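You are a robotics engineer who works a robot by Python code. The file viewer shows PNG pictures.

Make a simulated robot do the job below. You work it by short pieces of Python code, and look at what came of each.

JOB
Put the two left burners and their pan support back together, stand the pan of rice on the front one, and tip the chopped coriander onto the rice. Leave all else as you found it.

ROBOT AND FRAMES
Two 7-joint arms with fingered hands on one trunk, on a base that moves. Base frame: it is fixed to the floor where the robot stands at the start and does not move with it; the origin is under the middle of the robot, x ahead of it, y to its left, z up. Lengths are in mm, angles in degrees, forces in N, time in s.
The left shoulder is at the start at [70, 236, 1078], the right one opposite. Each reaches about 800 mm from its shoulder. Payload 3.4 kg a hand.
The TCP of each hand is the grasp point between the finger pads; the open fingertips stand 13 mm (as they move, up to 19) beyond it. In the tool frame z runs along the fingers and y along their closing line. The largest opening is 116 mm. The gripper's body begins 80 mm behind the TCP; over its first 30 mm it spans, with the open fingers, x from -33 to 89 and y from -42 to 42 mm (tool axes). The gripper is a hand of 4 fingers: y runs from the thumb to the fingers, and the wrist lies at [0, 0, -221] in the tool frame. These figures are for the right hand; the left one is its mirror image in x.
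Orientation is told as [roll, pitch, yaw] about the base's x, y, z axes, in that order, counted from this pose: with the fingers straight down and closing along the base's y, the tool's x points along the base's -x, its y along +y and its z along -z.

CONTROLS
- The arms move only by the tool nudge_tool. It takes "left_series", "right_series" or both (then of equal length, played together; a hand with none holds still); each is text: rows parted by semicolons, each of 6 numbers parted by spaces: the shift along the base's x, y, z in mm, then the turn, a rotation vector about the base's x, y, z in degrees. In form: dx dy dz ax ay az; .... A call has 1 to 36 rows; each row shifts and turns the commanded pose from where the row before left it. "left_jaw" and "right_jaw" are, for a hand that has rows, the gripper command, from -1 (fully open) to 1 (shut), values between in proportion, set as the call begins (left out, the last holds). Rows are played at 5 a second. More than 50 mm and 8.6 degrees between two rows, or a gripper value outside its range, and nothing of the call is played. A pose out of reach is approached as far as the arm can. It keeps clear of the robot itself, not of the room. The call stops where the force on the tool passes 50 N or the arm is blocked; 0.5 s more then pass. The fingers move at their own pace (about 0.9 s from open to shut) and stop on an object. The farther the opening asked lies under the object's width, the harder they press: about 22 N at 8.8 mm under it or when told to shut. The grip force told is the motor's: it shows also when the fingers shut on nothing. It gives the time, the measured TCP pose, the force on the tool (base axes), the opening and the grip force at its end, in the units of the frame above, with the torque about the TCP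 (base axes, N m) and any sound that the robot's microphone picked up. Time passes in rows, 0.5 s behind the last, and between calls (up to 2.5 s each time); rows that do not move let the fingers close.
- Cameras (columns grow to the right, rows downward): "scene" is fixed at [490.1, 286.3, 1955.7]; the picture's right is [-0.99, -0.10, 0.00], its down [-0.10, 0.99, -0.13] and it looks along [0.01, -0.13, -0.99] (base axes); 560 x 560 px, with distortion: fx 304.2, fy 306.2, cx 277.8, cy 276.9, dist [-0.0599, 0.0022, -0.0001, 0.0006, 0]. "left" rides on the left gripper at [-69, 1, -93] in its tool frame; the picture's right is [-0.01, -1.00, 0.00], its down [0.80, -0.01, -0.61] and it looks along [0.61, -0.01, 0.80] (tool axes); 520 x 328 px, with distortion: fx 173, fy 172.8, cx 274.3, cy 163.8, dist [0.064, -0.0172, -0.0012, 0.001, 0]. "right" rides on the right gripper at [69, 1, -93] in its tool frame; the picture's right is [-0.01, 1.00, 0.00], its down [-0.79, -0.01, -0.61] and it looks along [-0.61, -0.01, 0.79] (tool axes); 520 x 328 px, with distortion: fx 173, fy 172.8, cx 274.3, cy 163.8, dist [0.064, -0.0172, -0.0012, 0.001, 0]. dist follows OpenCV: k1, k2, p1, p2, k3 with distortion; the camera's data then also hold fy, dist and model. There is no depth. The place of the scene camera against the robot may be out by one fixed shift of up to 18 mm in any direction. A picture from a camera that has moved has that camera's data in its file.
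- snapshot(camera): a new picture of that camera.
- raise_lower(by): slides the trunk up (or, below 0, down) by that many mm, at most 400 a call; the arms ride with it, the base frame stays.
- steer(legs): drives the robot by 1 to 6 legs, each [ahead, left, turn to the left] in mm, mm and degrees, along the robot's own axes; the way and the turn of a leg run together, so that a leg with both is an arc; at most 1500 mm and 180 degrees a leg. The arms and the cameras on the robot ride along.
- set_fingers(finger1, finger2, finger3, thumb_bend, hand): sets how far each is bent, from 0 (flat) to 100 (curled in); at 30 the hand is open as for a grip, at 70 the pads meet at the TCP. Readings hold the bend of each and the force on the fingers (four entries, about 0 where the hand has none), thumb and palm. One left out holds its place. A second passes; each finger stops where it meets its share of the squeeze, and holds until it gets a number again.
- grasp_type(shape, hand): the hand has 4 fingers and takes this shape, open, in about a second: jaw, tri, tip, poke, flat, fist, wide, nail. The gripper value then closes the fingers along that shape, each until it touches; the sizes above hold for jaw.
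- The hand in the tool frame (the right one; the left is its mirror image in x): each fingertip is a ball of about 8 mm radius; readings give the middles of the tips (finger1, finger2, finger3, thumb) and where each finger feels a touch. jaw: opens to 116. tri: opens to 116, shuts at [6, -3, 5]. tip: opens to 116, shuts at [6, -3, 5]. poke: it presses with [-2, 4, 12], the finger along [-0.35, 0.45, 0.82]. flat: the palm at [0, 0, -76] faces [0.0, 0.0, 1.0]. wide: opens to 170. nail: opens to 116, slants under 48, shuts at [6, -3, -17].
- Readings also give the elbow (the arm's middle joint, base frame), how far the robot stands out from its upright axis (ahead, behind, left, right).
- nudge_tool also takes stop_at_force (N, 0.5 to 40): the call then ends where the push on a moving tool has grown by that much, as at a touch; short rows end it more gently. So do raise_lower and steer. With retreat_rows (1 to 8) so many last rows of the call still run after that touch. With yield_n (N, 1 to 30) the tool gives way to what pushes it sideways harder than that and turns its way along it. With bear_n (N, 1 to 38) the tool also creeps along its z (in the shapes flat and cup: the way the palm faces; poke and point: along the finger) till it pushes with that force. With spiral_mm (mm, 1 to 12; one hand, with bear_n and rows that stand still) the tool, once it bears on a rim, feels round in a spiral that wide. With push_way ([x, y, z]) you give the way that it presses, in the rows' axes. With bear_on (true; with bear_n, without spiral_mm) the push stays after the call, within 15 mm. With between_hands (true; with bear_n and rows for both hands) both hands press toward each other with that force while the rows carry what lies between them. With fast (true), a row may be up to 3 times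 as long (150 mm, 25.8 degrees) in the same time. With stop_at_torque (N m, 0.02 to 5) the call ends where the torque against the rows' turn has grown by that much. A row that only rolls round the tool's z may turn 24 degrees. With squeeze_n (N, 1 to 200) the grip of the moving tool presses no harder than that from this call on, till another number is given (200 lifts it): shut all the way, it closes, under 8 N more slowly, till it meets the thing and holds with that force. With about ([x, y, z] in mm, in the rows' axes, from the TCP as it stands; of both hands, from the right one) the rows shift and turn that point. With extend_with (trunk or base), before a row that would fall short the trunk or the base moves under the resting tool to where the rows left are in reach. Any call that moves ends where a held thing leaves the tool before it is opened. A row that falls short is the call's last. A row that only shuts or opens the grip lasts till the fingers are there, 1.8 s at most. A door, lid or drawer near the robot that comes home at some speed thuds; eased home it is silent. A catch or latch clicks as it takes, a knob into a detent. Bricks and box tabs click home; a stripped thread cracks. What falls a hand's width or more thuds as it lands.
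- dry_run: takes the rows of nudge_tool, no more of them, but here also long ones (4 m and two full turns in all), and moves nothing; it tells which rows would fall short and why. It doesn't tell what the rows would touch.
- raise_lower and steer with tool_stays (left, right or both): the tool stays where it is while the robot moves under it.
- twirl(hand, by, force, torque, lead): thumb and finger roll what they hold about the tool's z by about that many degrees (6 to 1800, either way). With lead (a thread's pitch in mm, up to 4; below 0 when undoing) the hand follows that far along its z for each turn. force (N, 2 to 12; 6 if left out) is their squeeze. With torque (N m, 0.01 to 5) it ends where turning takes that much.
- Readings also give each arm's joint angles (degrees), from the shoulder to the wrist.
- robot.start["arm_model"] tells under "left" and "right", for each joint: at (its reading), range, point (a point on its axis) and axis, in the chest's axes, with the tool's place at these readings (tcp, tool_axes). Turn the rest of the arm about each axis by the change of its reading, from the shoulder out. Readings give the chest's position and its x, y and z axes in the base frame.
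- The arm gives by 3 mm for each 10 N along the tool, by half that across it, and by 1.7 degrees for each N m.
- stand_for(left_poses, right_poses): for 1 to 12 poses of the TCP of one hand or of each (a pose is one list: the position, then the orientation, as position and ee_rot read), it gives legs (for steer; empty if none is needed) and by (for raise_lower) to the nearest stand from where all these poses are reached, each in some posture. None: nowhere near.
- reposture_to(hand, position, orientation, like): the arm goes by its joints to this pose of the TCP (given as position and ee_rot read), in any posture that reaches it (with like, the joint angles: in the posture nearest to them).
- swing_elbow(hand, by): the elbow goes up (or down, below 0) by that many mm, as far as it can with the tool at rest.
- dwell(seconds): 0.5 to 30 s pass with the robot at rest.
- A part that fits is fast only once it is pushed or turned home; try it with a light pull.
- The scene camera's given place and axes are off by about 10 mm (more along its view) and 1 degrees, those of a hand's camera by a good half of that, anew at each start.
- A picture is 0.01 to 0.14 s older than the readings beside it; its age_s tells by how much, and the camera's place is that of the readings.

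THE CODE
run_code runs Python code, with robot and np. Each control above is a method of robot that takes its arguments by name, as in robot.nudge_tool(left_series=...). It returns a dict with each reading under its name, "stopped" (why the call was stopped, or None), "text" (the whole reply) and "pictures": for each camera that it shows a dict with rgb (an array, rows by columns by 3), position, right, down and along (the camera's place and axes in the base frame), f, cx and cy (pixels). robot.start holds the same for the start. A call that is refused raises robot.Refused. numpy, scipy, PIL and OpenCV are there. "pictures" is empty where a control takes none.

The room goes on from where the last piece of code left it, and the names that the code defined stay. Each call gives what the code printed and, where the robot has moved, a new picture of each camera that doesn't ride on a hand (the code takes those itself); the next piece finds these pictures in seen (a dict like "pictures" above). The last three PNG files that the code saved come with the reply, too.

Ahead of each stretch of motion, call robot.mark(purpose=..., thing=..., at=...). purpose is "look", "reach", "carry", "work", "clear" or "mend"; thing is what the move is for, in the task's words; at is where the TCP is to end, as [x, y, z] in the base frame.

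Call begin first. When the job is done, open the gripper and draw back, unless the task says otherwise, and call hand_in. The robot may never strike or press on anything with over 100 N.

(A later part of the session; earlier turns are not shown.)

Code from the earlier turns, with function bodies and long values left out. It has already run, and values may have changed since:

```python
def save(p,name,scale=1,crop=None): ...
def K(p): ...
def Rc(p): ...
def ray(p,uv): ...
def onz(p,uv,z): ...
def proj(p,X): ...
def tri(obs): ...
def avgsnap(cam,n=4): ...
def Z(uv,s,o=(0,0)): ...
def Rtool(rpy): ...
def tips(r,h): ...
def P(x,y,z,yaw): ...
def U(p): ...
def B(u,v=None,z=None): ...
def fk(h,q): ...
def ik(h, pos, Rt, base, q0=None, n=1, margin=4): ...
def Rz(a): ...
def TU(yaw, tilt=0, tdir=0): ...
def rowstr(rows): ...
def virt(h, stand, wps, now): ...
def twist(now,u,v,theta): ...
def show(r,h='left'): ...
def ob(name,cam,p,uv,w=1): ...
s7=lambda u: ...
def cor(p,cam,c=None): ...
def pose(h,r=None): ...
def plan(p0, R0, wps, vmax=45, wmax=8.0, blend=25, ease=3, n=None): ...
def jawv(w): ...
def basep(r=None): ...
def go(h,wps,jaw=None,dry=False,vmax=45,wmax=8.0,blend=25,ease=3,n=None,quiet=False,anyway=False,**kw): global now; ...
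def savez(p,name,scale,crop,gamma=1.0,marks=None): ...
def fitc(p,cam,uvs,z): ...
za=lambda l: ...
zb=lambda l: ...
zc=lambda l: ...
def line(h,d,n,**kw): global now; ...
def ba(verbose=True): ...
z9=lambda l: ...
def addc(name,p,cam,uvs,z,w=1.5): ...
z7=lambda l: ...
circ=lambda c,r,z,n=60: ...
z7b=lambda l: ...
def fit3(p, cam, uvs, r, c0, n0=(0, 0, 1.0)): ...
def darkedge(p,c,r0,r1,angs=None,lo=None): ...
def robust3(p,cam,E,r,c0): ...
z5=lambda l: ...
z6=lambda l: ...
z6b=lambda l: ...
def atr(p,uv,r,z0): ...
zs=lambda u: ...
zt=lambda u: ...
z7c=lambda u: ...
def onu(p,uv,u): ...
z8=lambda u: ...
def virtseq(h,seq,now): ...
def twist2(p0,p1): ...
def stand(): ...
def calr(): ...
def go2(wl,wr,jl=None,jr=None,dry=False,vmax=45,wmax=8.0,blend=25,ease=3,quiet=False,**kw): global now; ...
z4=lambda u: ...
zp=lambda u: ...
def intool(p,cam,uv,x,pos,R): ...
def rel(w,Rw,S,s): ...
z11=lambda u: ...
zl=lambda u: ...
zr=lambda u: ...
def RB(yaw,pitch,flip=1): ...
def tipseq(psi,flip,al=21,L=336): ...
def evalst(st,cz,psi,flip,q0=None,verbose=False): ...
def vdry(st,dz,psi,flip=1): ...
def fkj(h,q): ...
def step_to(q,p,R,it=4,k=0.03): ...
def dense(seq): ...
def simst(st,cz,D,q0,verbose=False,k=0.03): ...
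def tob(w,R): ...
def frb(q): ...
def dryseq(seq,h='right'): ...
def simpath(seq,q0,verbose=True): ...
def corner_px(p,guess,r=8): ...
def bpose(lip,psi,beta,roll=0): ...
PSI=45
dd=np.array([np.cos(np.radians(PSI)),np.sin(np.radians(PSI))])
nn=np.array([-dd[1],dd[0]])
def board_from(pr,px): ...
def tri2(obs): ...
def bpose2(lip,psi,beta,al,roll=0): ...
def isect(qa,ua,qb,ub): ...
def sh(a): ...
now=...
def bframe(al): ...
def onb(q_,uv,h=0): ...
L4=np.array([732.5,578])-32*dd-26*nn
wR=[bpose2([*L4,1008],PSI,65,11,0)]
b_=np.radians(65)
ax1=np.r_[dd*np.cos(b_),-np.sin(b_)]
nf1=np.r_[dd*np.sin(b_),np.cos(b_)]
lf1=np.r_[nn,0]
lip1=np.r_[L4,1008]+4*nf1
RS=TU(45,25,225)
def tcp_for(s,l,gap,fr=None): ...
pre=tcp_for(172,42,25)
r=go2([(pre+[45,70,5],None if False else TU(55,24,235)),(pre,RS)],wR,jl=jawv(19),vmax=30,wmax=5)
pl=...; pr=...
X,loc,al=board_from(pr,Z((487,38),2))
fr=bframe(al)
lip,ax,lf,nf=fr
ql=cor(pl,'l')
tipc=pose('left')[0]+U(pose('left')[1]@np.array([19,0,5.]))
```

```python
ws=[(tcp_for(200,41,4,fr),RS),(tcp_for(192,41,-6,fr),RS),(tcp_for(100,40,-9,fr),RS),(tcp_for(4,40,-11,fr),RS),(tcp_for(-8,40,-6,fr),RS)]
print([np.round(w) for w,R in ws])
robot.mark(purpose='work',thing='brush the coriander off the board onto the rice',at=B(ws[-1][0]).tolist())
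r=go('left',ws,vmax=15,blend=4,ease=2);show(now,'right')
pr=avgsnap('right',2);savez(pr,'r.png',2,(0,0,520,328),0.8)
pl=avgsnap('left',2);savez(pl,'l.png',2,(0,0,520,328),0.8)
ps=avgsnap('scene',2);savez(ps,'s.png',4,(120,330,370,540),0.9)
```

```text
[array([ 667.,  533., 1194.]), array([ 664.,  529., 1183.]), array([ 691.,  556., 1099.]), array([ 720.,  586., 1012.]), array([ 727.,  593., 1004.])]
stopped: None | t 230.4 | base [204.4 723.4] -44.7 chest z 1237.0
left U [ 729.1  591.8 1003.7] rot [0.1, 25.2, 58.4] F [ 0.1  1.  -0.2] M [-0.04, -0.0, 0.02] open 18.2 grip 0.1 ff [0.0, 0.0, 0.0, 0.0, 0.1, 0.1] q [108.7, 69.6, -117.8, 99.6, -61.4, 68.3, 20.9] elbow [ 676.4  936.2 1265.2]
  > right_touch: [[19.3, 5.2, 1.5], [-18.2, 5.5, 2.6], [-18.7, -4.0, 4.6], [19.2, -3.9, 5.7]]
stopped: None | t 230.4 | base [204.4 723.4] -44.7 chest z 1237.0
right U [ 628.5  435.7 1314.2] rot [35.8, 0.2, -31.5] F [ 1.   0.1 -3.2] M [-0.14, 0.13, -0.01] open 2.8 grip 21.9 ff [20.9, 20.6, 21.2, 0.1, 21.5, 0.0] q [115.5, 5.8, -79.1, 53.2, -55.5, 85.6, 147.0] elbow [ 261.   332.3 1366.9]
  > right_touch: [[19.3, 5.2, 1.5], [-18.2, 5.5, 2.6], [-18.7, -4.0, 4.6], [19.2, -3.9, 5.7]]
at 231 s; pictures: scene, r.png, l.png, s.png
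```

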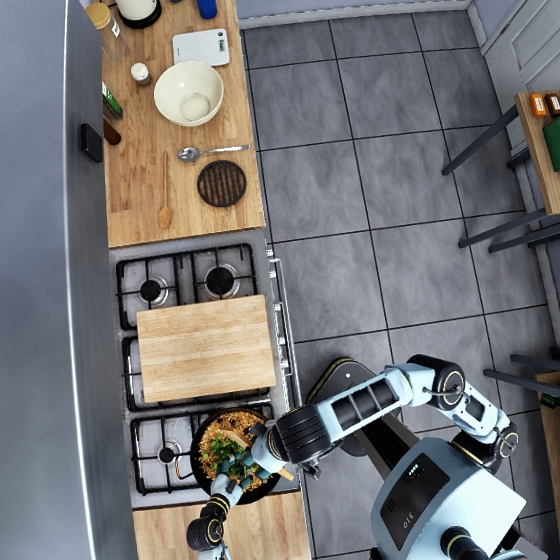

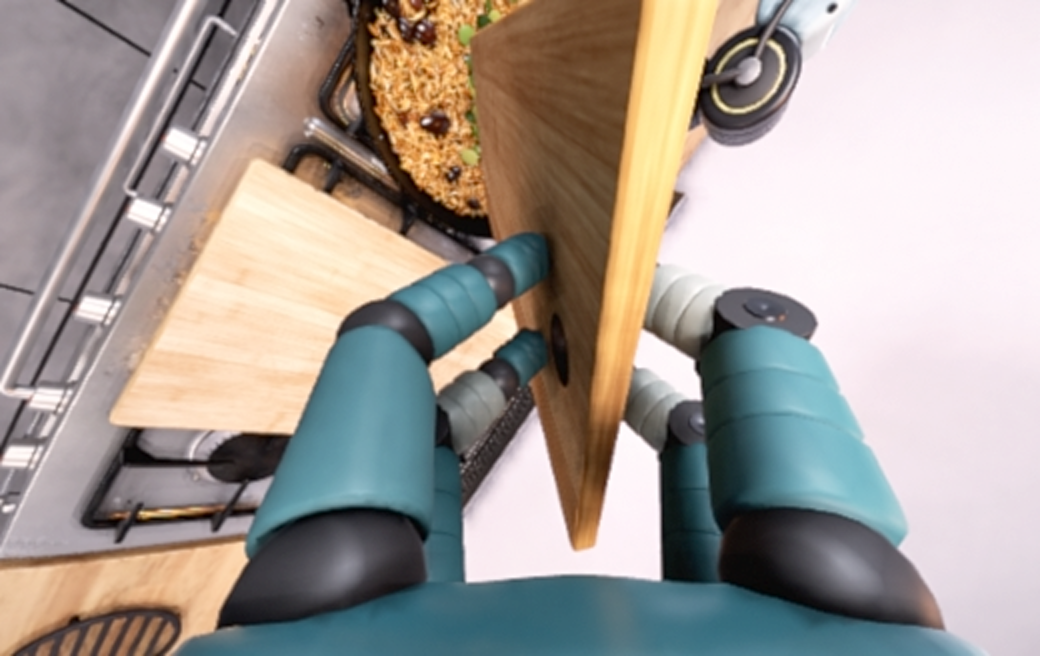

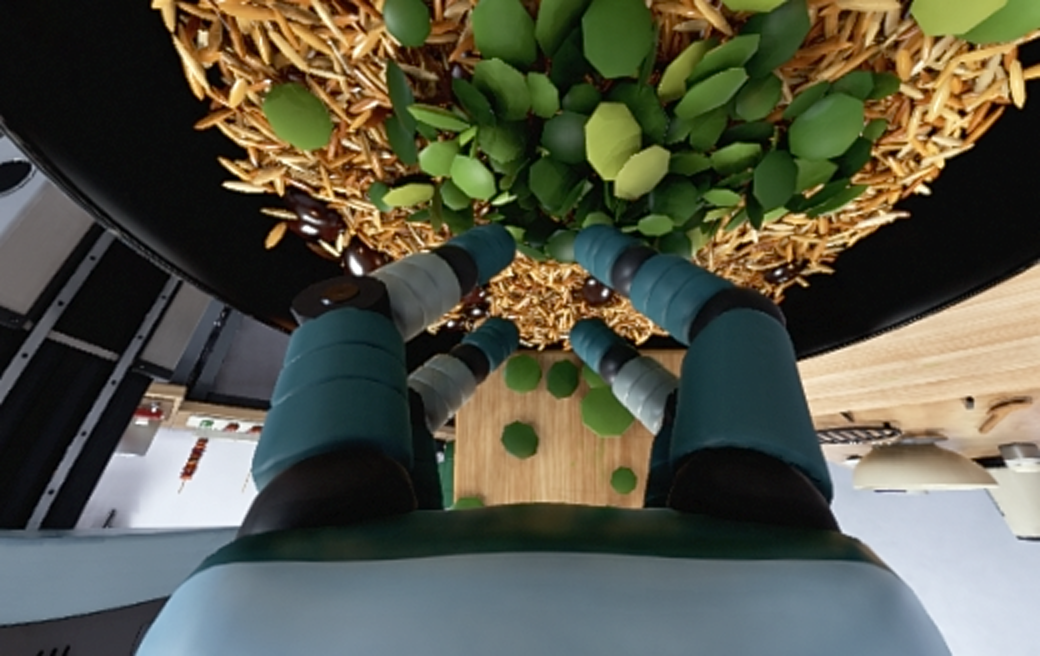

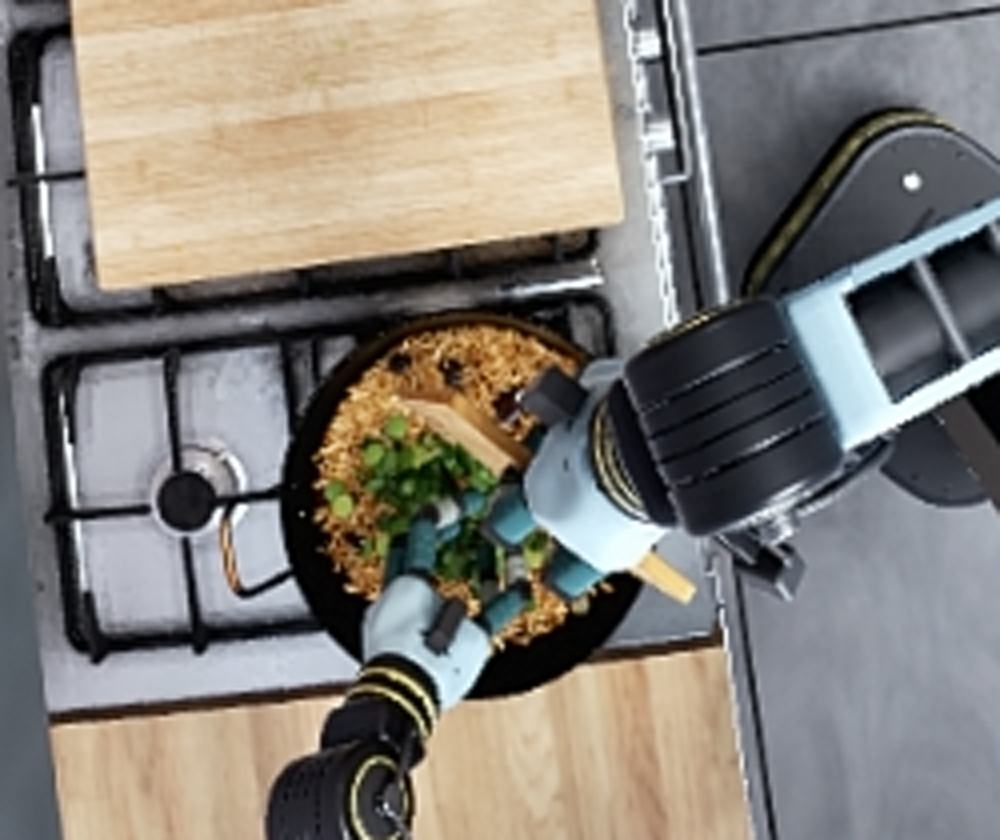

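```python
ws=[(tcp_for(0,40,22,fr),RS),(tcp_for(150,30,35,fr),RS)]
robot.mark(purpose='reach',thing='coriander clinging to the board',at=B(ws[-1][0]).tolist())
r=go('left',ws,vmax=28,blend=10,ease=2)
pr=avgsnap('right',2);savez(pr,'r.png',2,(0,0,520,328),0.8)
pl=avgsnap('left',3);savez(pl,'l.png',4,(160,0,440,270),0.8)
```

```text
stopped: None | t 233.0 | base [204.4 723.4] -44.7 chest z 1237.5
left U [ 710.2  561.2 1165.8] rot [0.1, 25.2, 58.4] F [0.6 0.4 0.1] M [-0.02, -0.03, 0.01] open 18.2 grip 0.0 ff [0.1, 0.0, 0.0, 0.1, 0.0, 0.1] q [122.3, 62.3, -108.4, 94.9, -53.3, 85.9, 32.1] elbow [ 675.1  912.2 1310.5]
  > right_touch: [[19.0, 5.8, 1.4], [-18.7, 4.9, 3.1], [-18.6, -3.9, 4.6], [18.7, -3.3, 6.3]]
at 233 s; pictures: scene, r.png, l.png
```

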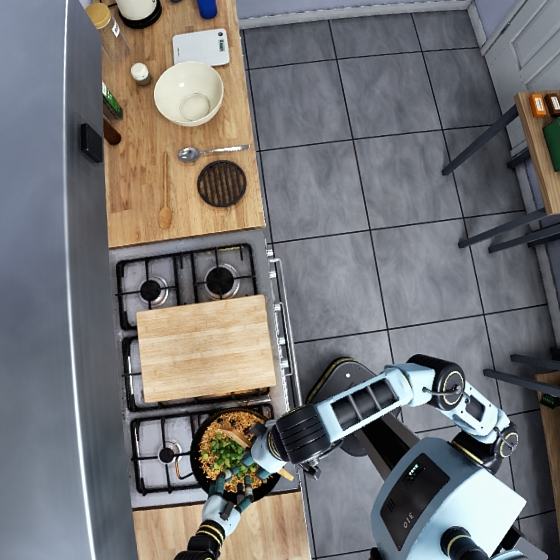

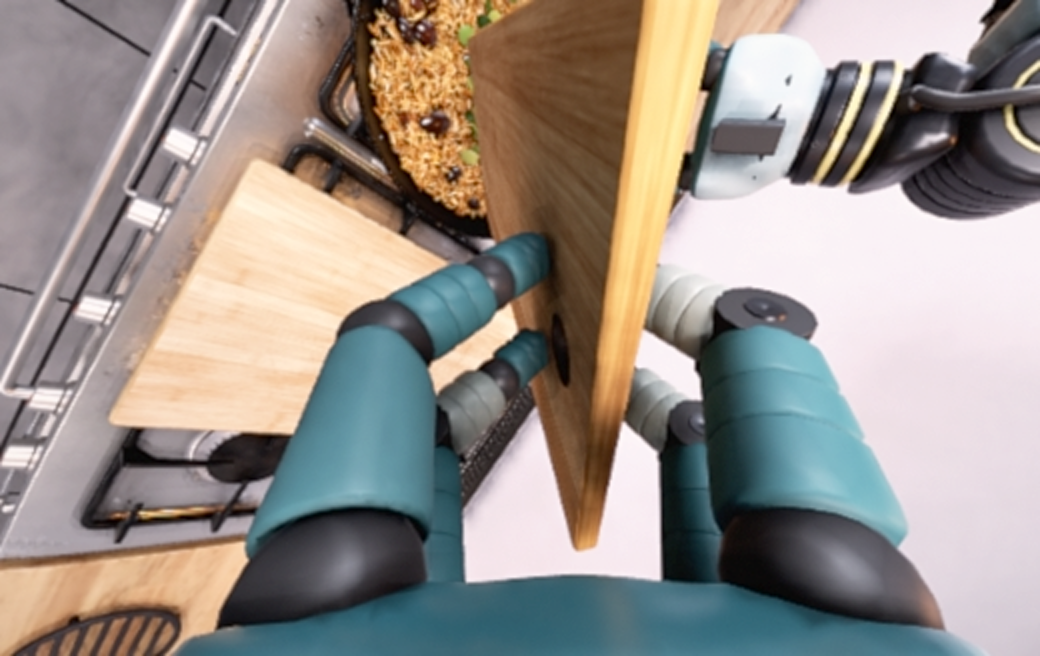

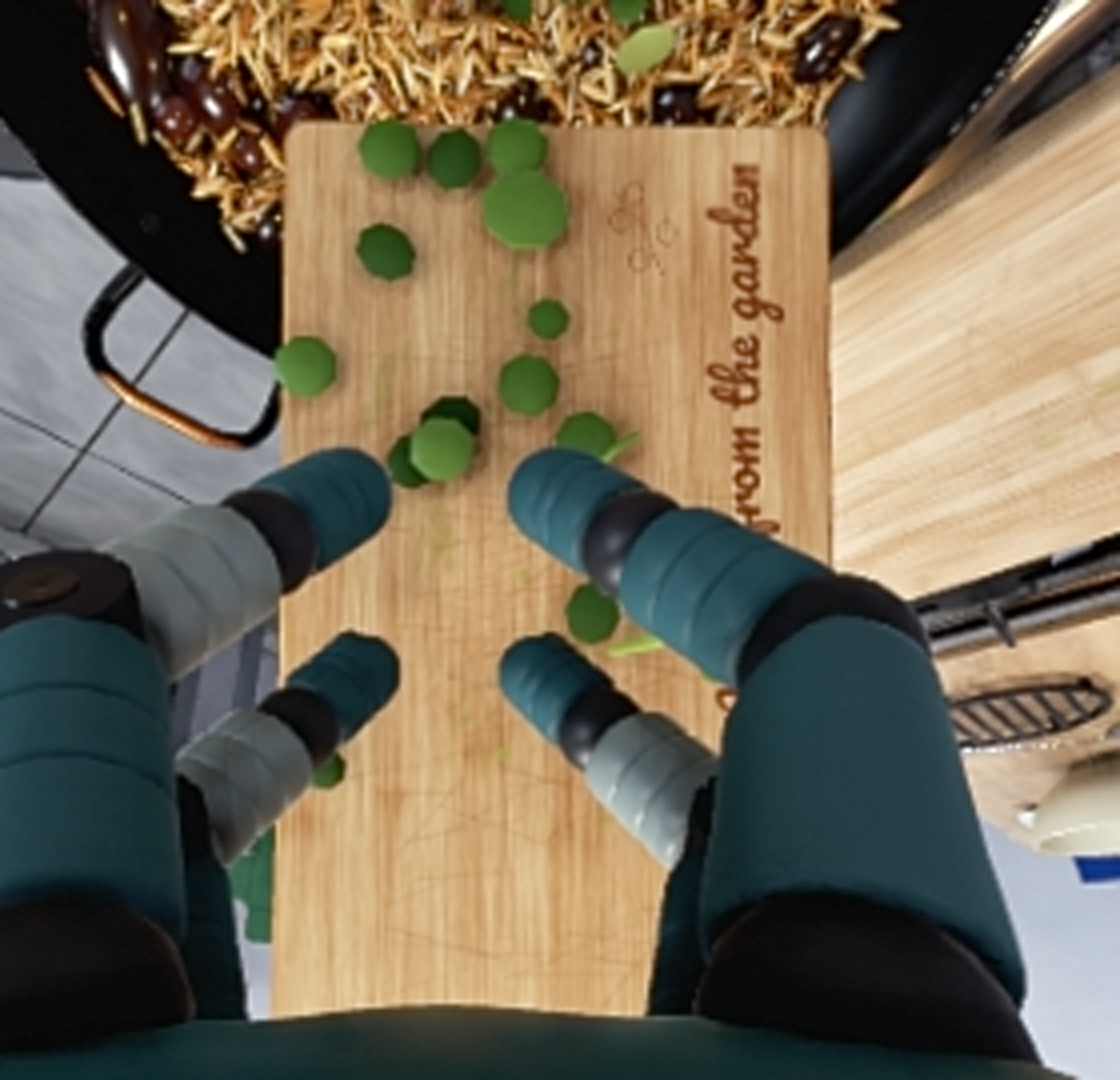

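```python
X,loc,al=board_from(pr,Z((471,36),2));print(X,loc,al)
fr=bframe(al);lip,ax,lf,nf=fr;print(fr)
ql=cor(pl,'l')
for uv in [(288,124),(826,128),(272,1000),(832,540),(389,150),(453,158),(517,148),(526,209),(385,252),(548,320),(305,366),(528,385),(451,420),(442,450),(410,462),(586,437),(620,445),(592,612),(635,647),(328,770)]: print(uv,onb(ql,Z(uv,4,(160,0))))
tipc=pose('left')[0]+U(pose('left')[1]@np.array([19,0,5.]));print('tip s,l,gap',-(tipc-lip)@ax,(tipc-lip)@lf,(tipc-lip)@nf-8)
print(now['left_fingertips'])
```

```text
[ 667.8  588.1 1003.9] [ 78.9 -71.7 331.3] 11.548344942393925
(array([ 729.2,  537.9, 1007.2]), array([ 0.3,  0.3, -0.9]), array([-0.7,  0.7,  0. ]), array([0.6, 0.6, 0.4]))
(288, 124) [ 6. 75.]
(826, 128) [  7. -69.]
(272, 1000) [238.  78.]
(832, 540) [118. -71.]
(389, 150) [12. 48.]
(453, 158) [14. 31.]
(517, 148) [11. 13.]
(526, 209) [28. 11.]
(385, 252) [39. 49.]
(548, 320) [58.  5.]
(305, 366) [70. 71.]
(528, 385) [75. 10.]
(451, 420) [85. 31.]
(442, 450) [93. 34.]
(410, 462) [96. 42.]
(586, 437) [90. -5.]
(620, 445) [ 92. -15.]
(592, 612) [137.  -7.]
(635, 647) [147. -18.]
(328, 770) [179.  64.]
tip s,l,gap 154.47985323472582 30.51095342479032 43.732420045777204
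[[-19.2, 16.9, 4.7], [18.9, 17.8, 5.0], [18.6, -16.8, 5.1], [-19.2, -16.6, 5.4]]
at 233 s; pictures: none, as the robot has not moved
```

```python
p_,R_=pose('left')
for t in now['left_fingertips']:
    print(t,np.round((proj(ql,B(p_)+R_@np.array(t))[0]+.5-[160,0])*4))
def dep(s,s0,d0=3.0,d1=13.0):
    a0=d0/(335-s0);a1=d1/335;return -(335-s)*(a0+(a1-a0)*(s0-s)/s0)
path=[(192,47),(175,47),(110,54),(66,54),(48,32),(38,31),(-3,31)]
ws=[(tcp_for(200,47,6,fr),RS)]+[(tcp_for(s,l,dep(s,192),fr),RS) for s,l in path]
robot.mark(purpose='work',thing='brush the coriander off the board onto the rice',at=B(ws[-1][0]).tolist())
r=go('left',ws,vmax=11,blend=2,ease=2)
pl=avgsnap('left',2);savez(pl,'l0.png',2,(0,0,520,328),0.8)
if r is not None and r['stopped'] is None:
    ws=[(tcp_for(-4,28,15,fr),RS),(tcp_for(150,-2,26,fr),RS)]
    robot.mark(purpose='reach',thing='coriander clinging to the board',at=B(ws[-1][0]).tolist())
    r=go('left',ws,vmax=28,blend=8,ease=2)
pr=avgsnap('right',2);savez(pr,'r.png',2,(0,0,520,328),0.8)
pl=avgsnap('left',3);savez(pl,'l.png',4,(160,0,440,270),0.8)
```

```text
[-19.2, 16.9, 4.7] [349. 487.]
[18.9, 17.8, 5.0] [362. 671.]
[18.6, -16.8, 5.1] [541. 670.]
[-19.2, -16.6, 5.4] [559. 486.]
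stopped: None | t 238.9 | base [204.4 723.4] -44.7 chest z 1236.6
left U [717.9 572.3 996.4] rot [-0.2, 25.0, 58.9] F [-0.5  0.   0.1] M [-0.02, 0.0, -0.02] open 18.2 grip 0.0 ff [0.0, 0.0, 0.0, 0.1, 0.1, 0.0] q [106.8, 66.4, -117.1, 99.7, -62.2, 65.3, 23.9] elbow [ 683.2  918.9 1265.8]
  > right_touch: [[19.1, 6.9, 1.6], [-18.7, 5.1, 3.4], [-18.6, -4.5, 5.2], [18.9, -4.1, 5.9]]
stopped: None | t 241.6 | base [204.4 723.4] -44.7 chest z 1239.0
left U [ 723.4  525.4 1154.6] rot [0.1, 24.7, 58.5] F [ 0.1  0.3 -0.4] M [-0.01, 0.0, 0.0] open 18.2 grip 0.0 ff [0.1, 0.0, 0.1, 0.0, 0.1, 0.0] q [118.2, 54.9, -107.8, 86.6, -53.2, 84.0, 30.0] elbow [ 681.7  876.4 1315.1]
  > right_touch: [[18.8, 5.9, 3.0], [-19.3, 4.8, 4.2], [-18.8, -4.2, 4.7], [19.4, -3.8, 5.9]]
at 242 s; pictures: scene, l0.png, r.png, l.png
```

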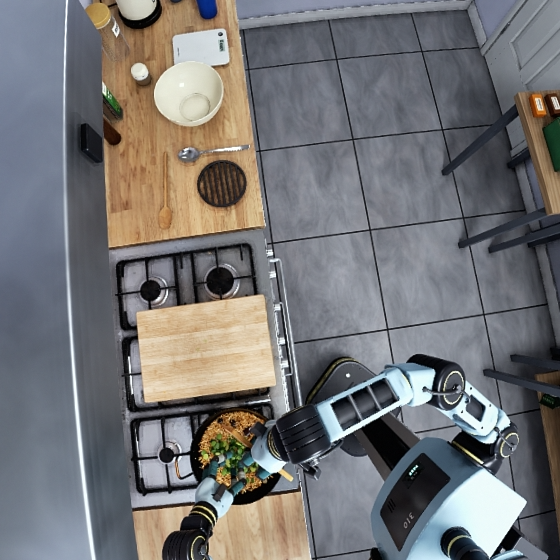

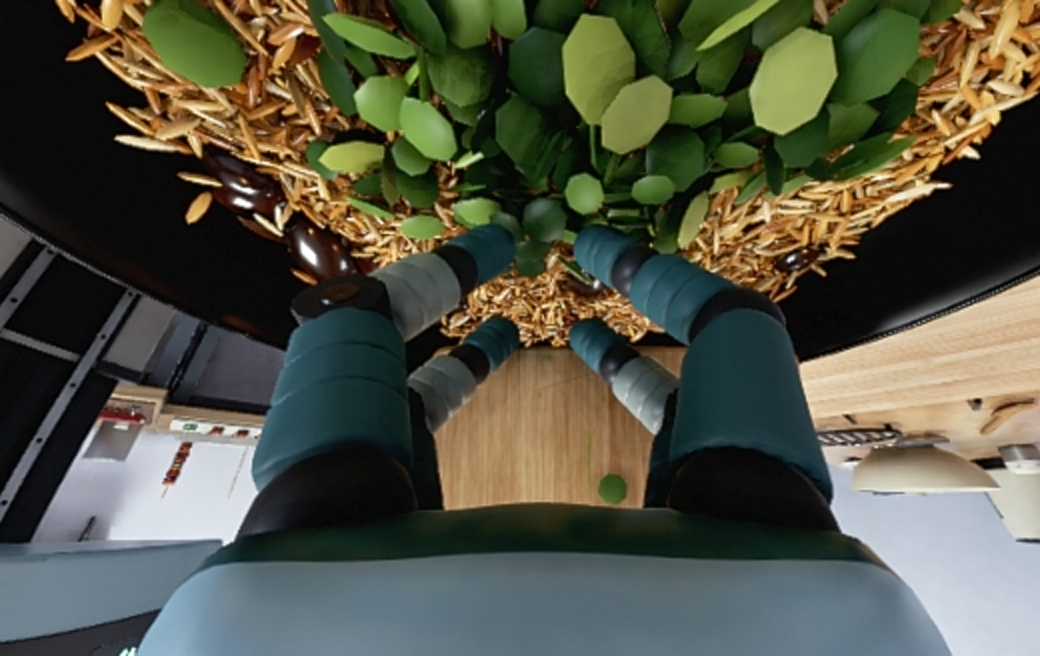

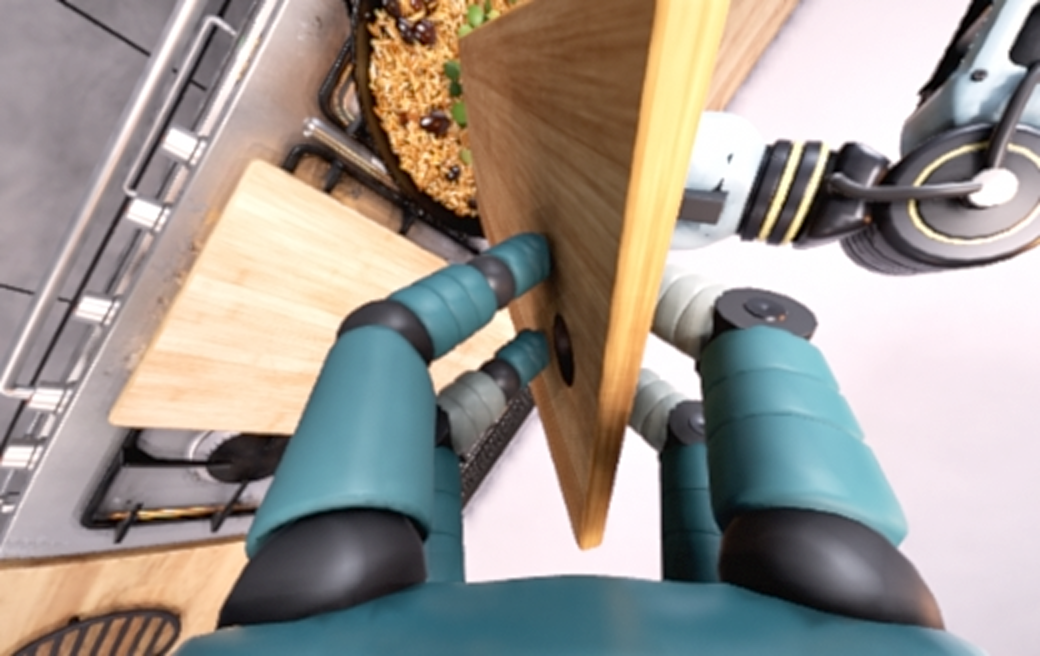

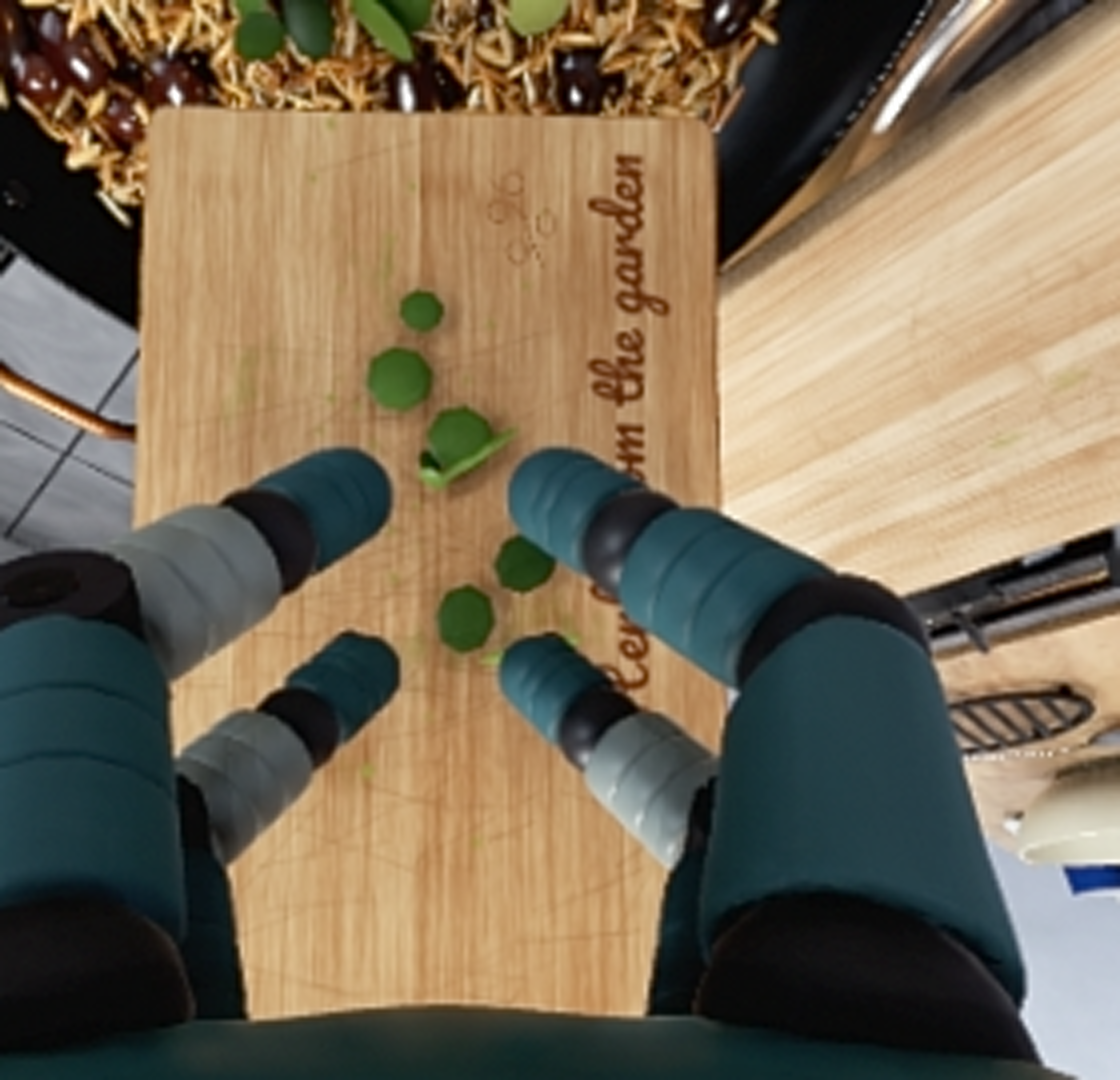

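```python
X,loc,al=board_from(pr,Z((460,39),2));print(X,loc,al)
fr=bframe(al);lip,ax,lf,nf=fr;print(fr)
ql=cor(pl,'l')
M=[onb(ql,Z(uv,4,(160,0))) for uv in [(152,108),(712,118),(421,310),(400,378),(458,437),(468,457),(432,468),(524,563),(465,618),(530,648)]];print(M)
w=M[0][1]-M[1][1];print('width',w)
lA=(M[8][1]+M[7][1])/2;lB=(M[4][1]+M[6][1])/2;lC=(M[2][1]+M[3][1])/2
path=[(168,lA-2),(150,lA-2),(122,lA),(98,lB-4),(82,lC-6),(55,lC-4),(-3,lC-4)]
print(path)
ws=[(tcp_for(174,lA-2,6,fr),RS)]+[(tcp_for(s,l,dep(s,168,3.5,13),fr),RS) for s,l in path]
if 142<w<153:
    robot.mark(purpose='work',thing='brush the coriander off the board onto the rice',at=B(ws[-1][0]).tolist())
    r=go('left',ws,jaw=jawv(1.5),vmax=11,blend=2,ease=2)
    if r is not None and r['stopped'] is None:
        ws=[(tcp_for(0,lC,20,fr),RS),(tcp_for(130,20,60,fr),RS)]
        robot.mark(purpose='clear',thing='board and rice',at=B(ws[-1][0]).tolist())
        r=go('left',ws,vmax=28,blend=8,ease=2,jaw=jawv(60))
    pr=avgsnap('right',2);savez(pr,'r.png',2,(0,0,520,328),0.8)
    pl=avgsnap('left',3);savez(pl,'l.png',2,(0,0,520,328),0.8)
```

```text
[662.9 580.2 999.5] [ 76.8 -81.7 329.4] 13.271292643825229
(array([ 722.8,  531.5, 1003.1]), array([ 0.3,  0.3, -0.9]), array([-0.7,  0.7,  0. ]), array([0.7, 0.7, 0.4]))
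[array([ 4., 74.]), array([  5., -71.]), array([56.,  5.]), array([74., 10.]), array([89., -5.]), array([94., -8.]), array([97.,  2.]), array([122., -22.]), array([136.,  -7.]), array([144., -23.])]
width 145.0
[(168, np.float64(-16.5)), (150, np.float64(-16.5)), (122, np.float64(-14.5)), (98, np.float64(-5.5)), (82, np.float64(1.5)), (55, np.float64(3.5)), (-3, np.float64(3.5))]
stopped: None | t 246.5 | base [204.4 723.4] -44.7 chest z 1239.8
left U [730.7 546.2 994.8] rot [-0.1, 25.3, 58.5] F [-0.2 -0.6 -0.4] M [-0.04, -0.02, -0.02] open 0.0 grip 22.2 ff [0.0, 0.0, 0.1, 0.0, 0.1, 0.1] q [104.4, 60.1, -116.0, 92.1, -59.2, 65.3, 21.2] elbow [ 685.2  888.4 1268.2]
  > right_touch: [[19.3, 5.0, 2.0], [-18.6, 5.1, 4.1], [-19.0, -4.0, 5.1], [19.1, -3.8, 6.2]]
stopped: None | t 248.8 | base [204.4 723.4] -44.7 chest z 1237.5
left U [ 731.9  569.9 1145.7] rot [0.2, 24.9, 58.7] F [ 0.3 -0.1  0.1] M [0.01, 0.03, 0.01] open 59.1 grip 0.0 ff [0.0, 0.0, 0.0, 0.0, 0.0, 0.0] q [120.5, 63.1, -109.9, 91.7, -54.4, 85.7, 27.6] elbow [ 672.8  909.9 1305.2]
  > right_touch: [[19.2, 6.8, 1.7], [-18.8, 4.3, 3.9], [-19.2, -3.7, 4.9], [19.2, -4.4, 5.7]]
at 249 s; pictures: scene, r.png, l.png
```

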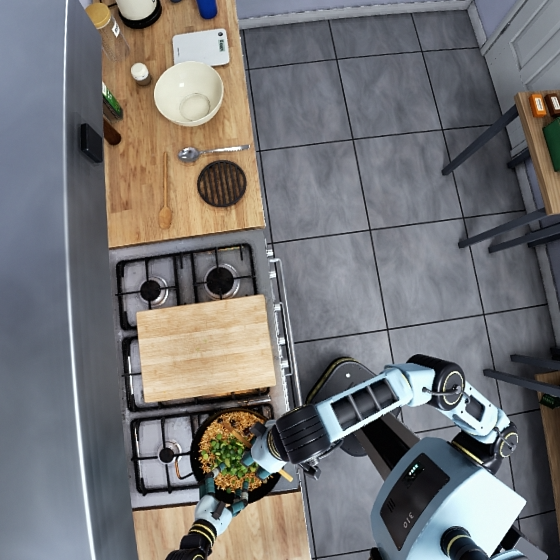

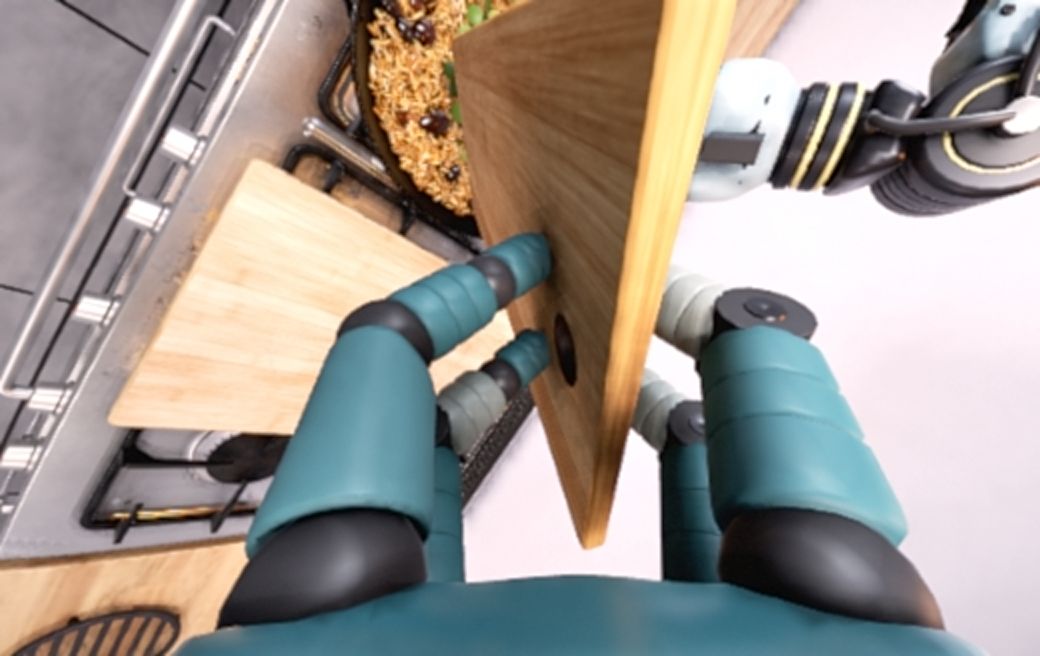

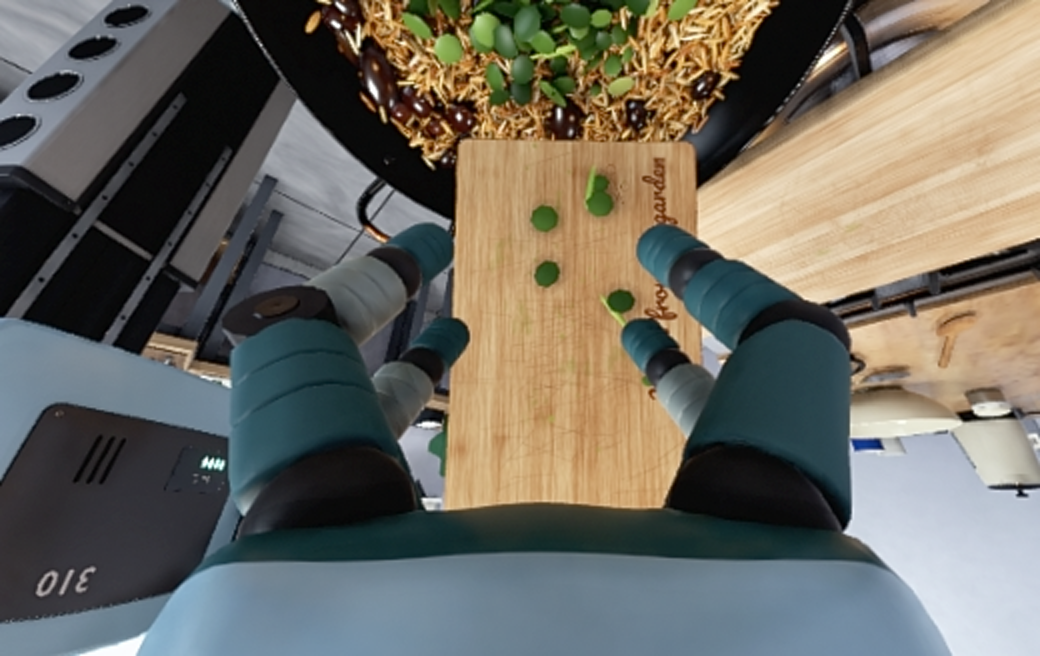

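```python
X,loc,al=board_from(pr,Z((453,38),2));print(X,loc,al)
fr=bframe(al);lip,ax,lf,nf=fr;print(fr)
ql=cor(pl,'l')
savez(pl,'l.png',7,(215,55,365,215),0.8)
M=[onb(ql,Z(uv,2)) for uv in [(458,139),(696,142),(544,218),(546,273),(620,300),(613,310),(599,203),(598,183),(591,187),(648,380)]];print(M)
```

```text
[658.7 576.6 997.2] [ 76.8 -88.2 327.7] 14.411856777551204
(array([ 718.8,  527.9, 1000.5]), array([ 0.3,  0.3, -0.9]), array([-0.7,  0.7,  0. ]), array([0.7, 0.7, 0.4]))
[array([ 3., 77.]), array([  5., -72.]), array([53., 23.]), array([88., 21.]), array([105., -24.]), array([111., -20.]), array([ 43., -12.]), array([ 31., -11.]), array([33., -7.]), array([153., -40.])]
at 249 s; pictures: l.png
```

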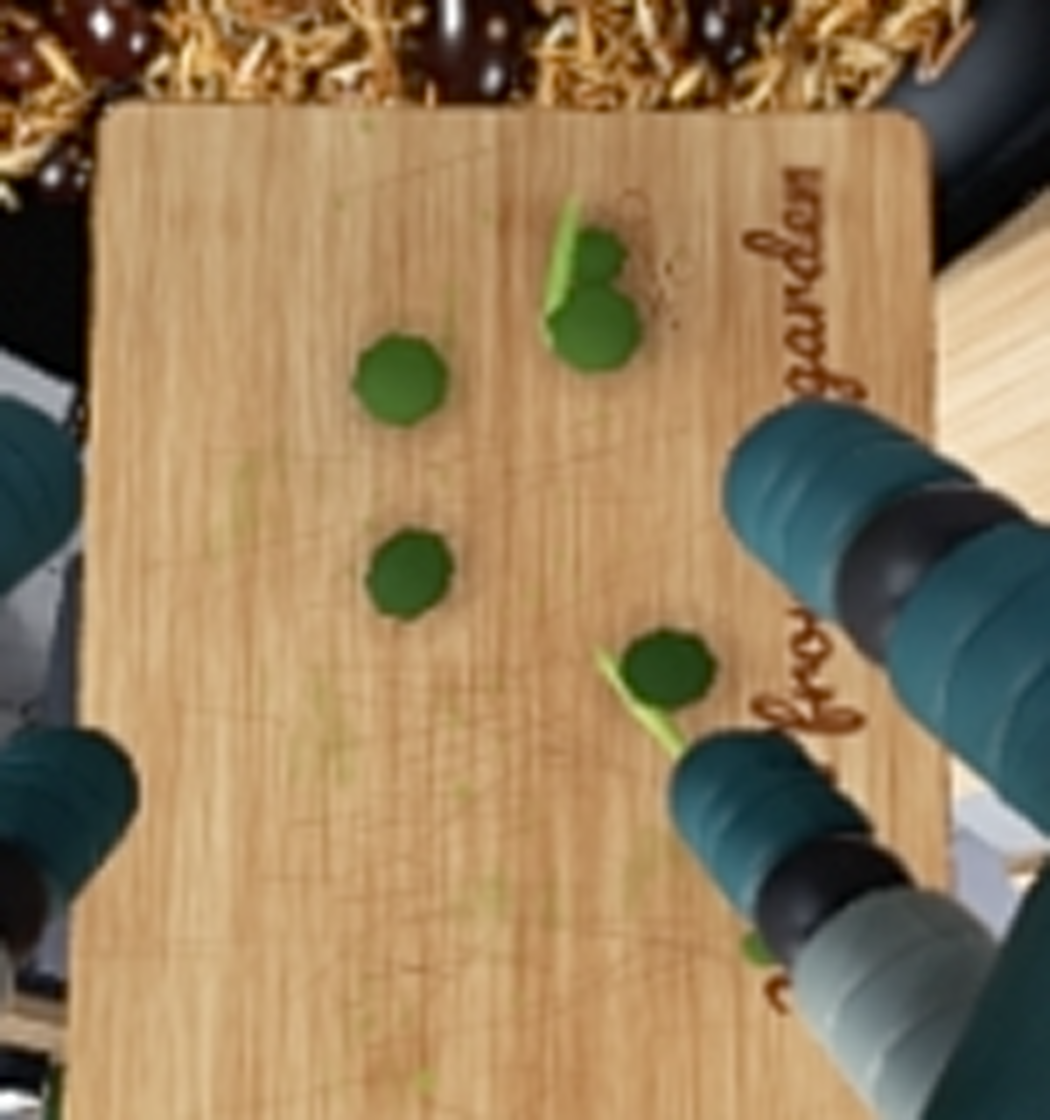

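```python
path=[(130,-6),(106,-5),(90,3),(55,5.5),(-4,6.5)]
ws=[(tcp_for(136,-6,8,fr),RS)]+[(tcp_for(s,l,dep(s,130,4.5,13),fr),RS) for s,l in path]
robot.mark(purpose='work',thing='brush the coriander off the board onto the rice',at=B(ws[-1][0]).tolist())
r=go('left',ws,jaw=jawv(19),vmax=11,blend=2,ease=2)
if r is not None and r['stopped'] is None:
    ws=[(tcp_for(2,8,20,fr),RS),(tcp_for(130,20,60,fr),RS)]
    robot.mark(purpose='clear',thing='board and rice',at=B(ws[-1][0]).tolist())
    r=go('left',ws,vmax=28,blend=8,ease=2,jaw=-1)
pr=avgsnap('right',2);savez(pr,'r.png',2,(0,0,520,328),0.8)
pl=avgsnap('left',3);savez(pl,'l.png',2,(0,0,520,328),0.8)
```

```text
stopped: None | t 253.5 | base [204.4 723.4] -44.7 chest z 1233.8
left U [725.4 541.7 992.3] rot [-0.1, 25.0, 58.3] F [-0.7 -0.2  1.1] M [-0.03, 0.04, 0.02] open 19.3 grip 0.0 ff [0.0, 0.2, 0.1, 0.0, 0.1, 0.0] q [104.4, 59.6, -115.8, 93.2, -59.9, 64.8, 22.8] elbow [ 687.3  889.1 1263.1]
  > right_touch: [[18.6, 6.1, 1.7], [-18.5, 5.7, 3.7], [-18.9, -3.7, 4.3], [19.4, -4.1, 6.5]]
stopped: None | t 256.0 | base [204.4 723.4] -44.7 chest z 1236.8
left U [ 730.3  566.9 1143.8] rot [-0.1, 24.9, 58.4] F [-0.7 -0.2 -0.2] M [0.0, 0.02, -0.03] open 115.2 grip 0.0 ff [0.0, 0.1, 0.1, 0.0, 0.1, 0.0] q [120.8, 62.8, -110.5, 92.1, -54.2, 84.9, 27.5] elbow [ 675.4  908.  1305.1]
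  > right_touch: [[17.9, 6.4, 2.2], [-18.5, 5.5, 4.0], [-19.2, -4.0, 5.1], [19.3, -4.6, 5.5]]
at 256 s; pictures: scene, r.png, l.png
```

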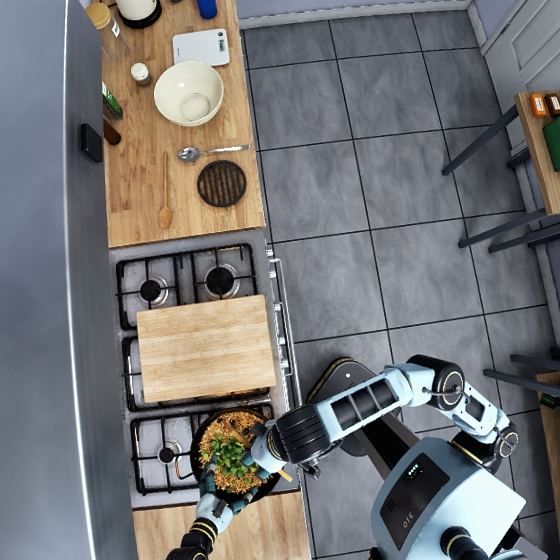

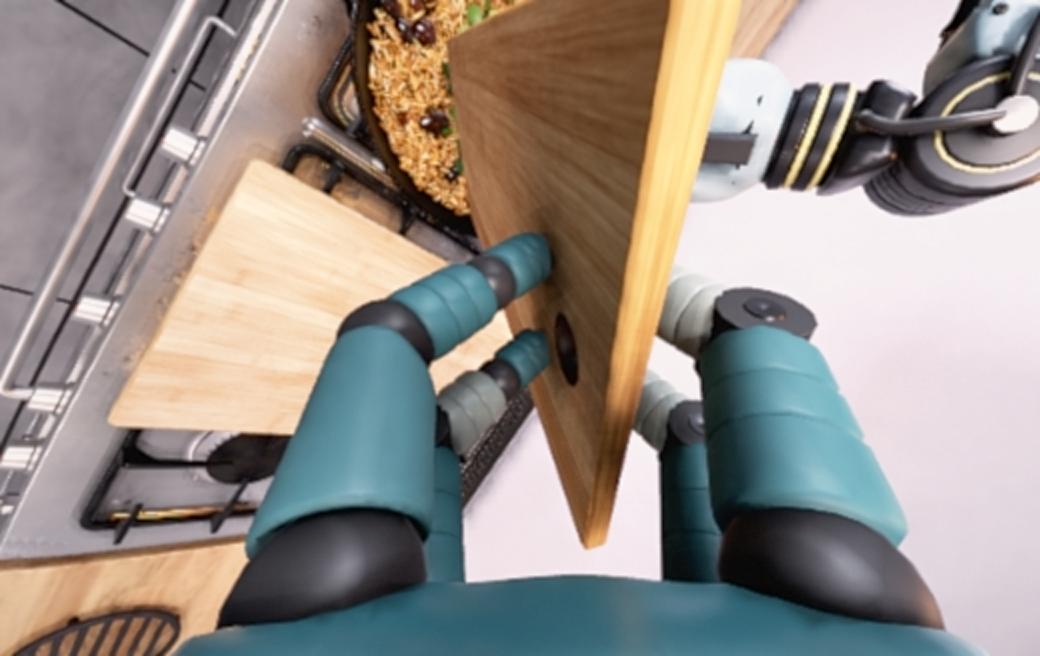

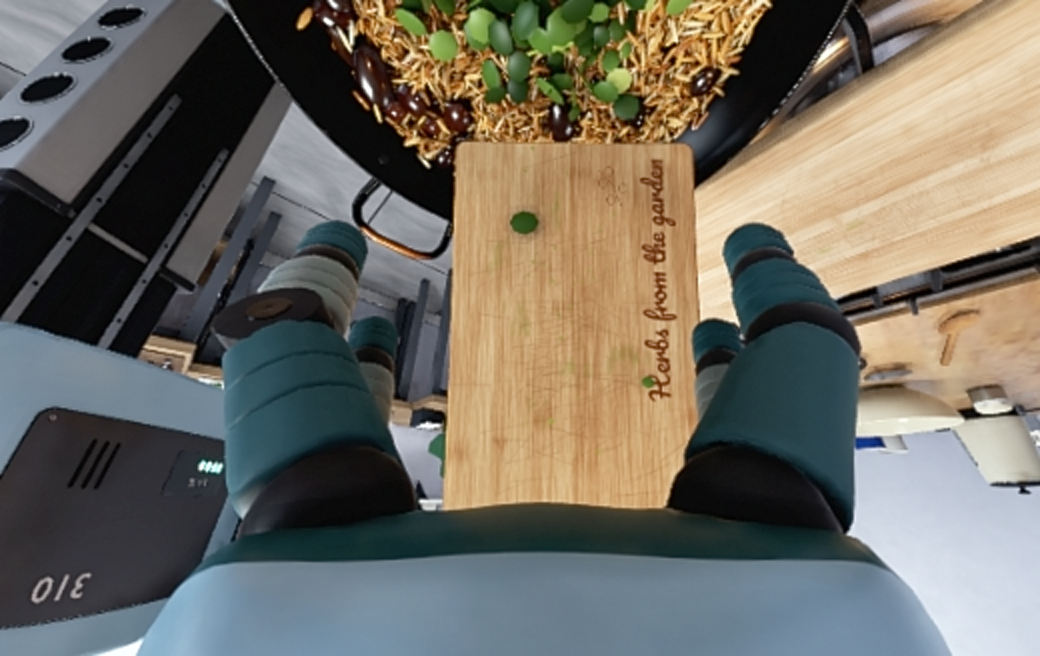

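```python
Lb=np.array([715,540.])
wr=[bpose2([*Lb,1015],PSI,55,18),bpose2([*Lb,1030],PSI,38,23),bpose2([*Lb,1045],43,18,26),bpose2([800,470,1045],27,4,27),bpose2([880,380,1030],9,0,27),((567,326,997),RB(1.3,26,-1))]
print([np.round(w) for w,R in wr])
wl=[((790,720,1150),TU(62,23,242)),((790,810,1140),TU(75,22,255))]
a=plan(*pose('right'),wr,25,4,12,4);n=len(a);b=plan(*pose('left'),wl,35,6,20,3);b=b+[np.zeros(6)]*(n-len(b));print(n)
A=dict(right_series=rowstr(a),left_series=rowstr(b));d=robot.dry_run(**A);print(d['text'].split('\n')[0])
if 'every row' in d['text'] and 'short' not in d['text'] and n<=36:
    robot.mark(purpose='carry',thing='herb board back to its place',at=B(567,326,997).tolist())
    now=robot.nudge_tool(**A);show(now,'both')
    pr=avgsnap('right',2);savez(pr,'r.png',2,(0,0,520,328),0.8)
    pl=avgsnap('left',2);savez(pl,'l.png',4,(170,60,390,230),0.8)
    ps=avgsnap('scene',3);qs=cor(ps,'s')
    savez(ps,'s.png',5,(120,320,340,510),0.9,[(proj(qs,[B(528.7,250.4,1000),B(525,400,1000),B(909.5,259,995),B(906,407,995)]),(255,0,0))])
```

```text
[array([ 578.,  403., 1293.]), array([ 526.,  351., 1239.]), array([ 479.,  320., 1150.]), array([ 499.,  316., 1069.]), array([ 545.,  327., 1030.]), array([567, 326, 997])]
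32
every row is in reach
stopped: None | t 262.9 | base [204.4 723.4] -44.7 chest z 1234.2
left U [ 791.2  809.6 1139.6] rot [0.2, 21.8, 88.5] F [-0.2  0.7 -0.3] M [0.01, -0.02, -0.04] open 115.2 grip 0.0 ff [0.0, 0.0, 0.1, 0.1, 0.0, 0.0] q [128.8, 103.3, -101.5, 101.4, -73.4, 105.9, 35.4] elbow [ 593.1 1050.6 1207.6]
right U [565.4 325.3 997.2] rot [115.6, -0.1, -75.5] F [ 0.9  0.8 -3.1] M [-0.03, 0.5, 0.02] open 3.1 grip 21.8 ff [24.4, 24.6, 26.1, 0.0, 26.2, 0.1] q [8.9, 18.0, -33.1, 83.0, -5.0, 38.3, 27.6] elbow [ 84.8 415.1 975.3]
  > right_touch: [[18.9, 8.9, 1.1], [-18.7, 7.0, 3.2], [-19.4, -2.7, 5.0], [20.2, -3.8, 5.5]]
at 263 s; pictures: scene, r.png, l.png, s.png
```

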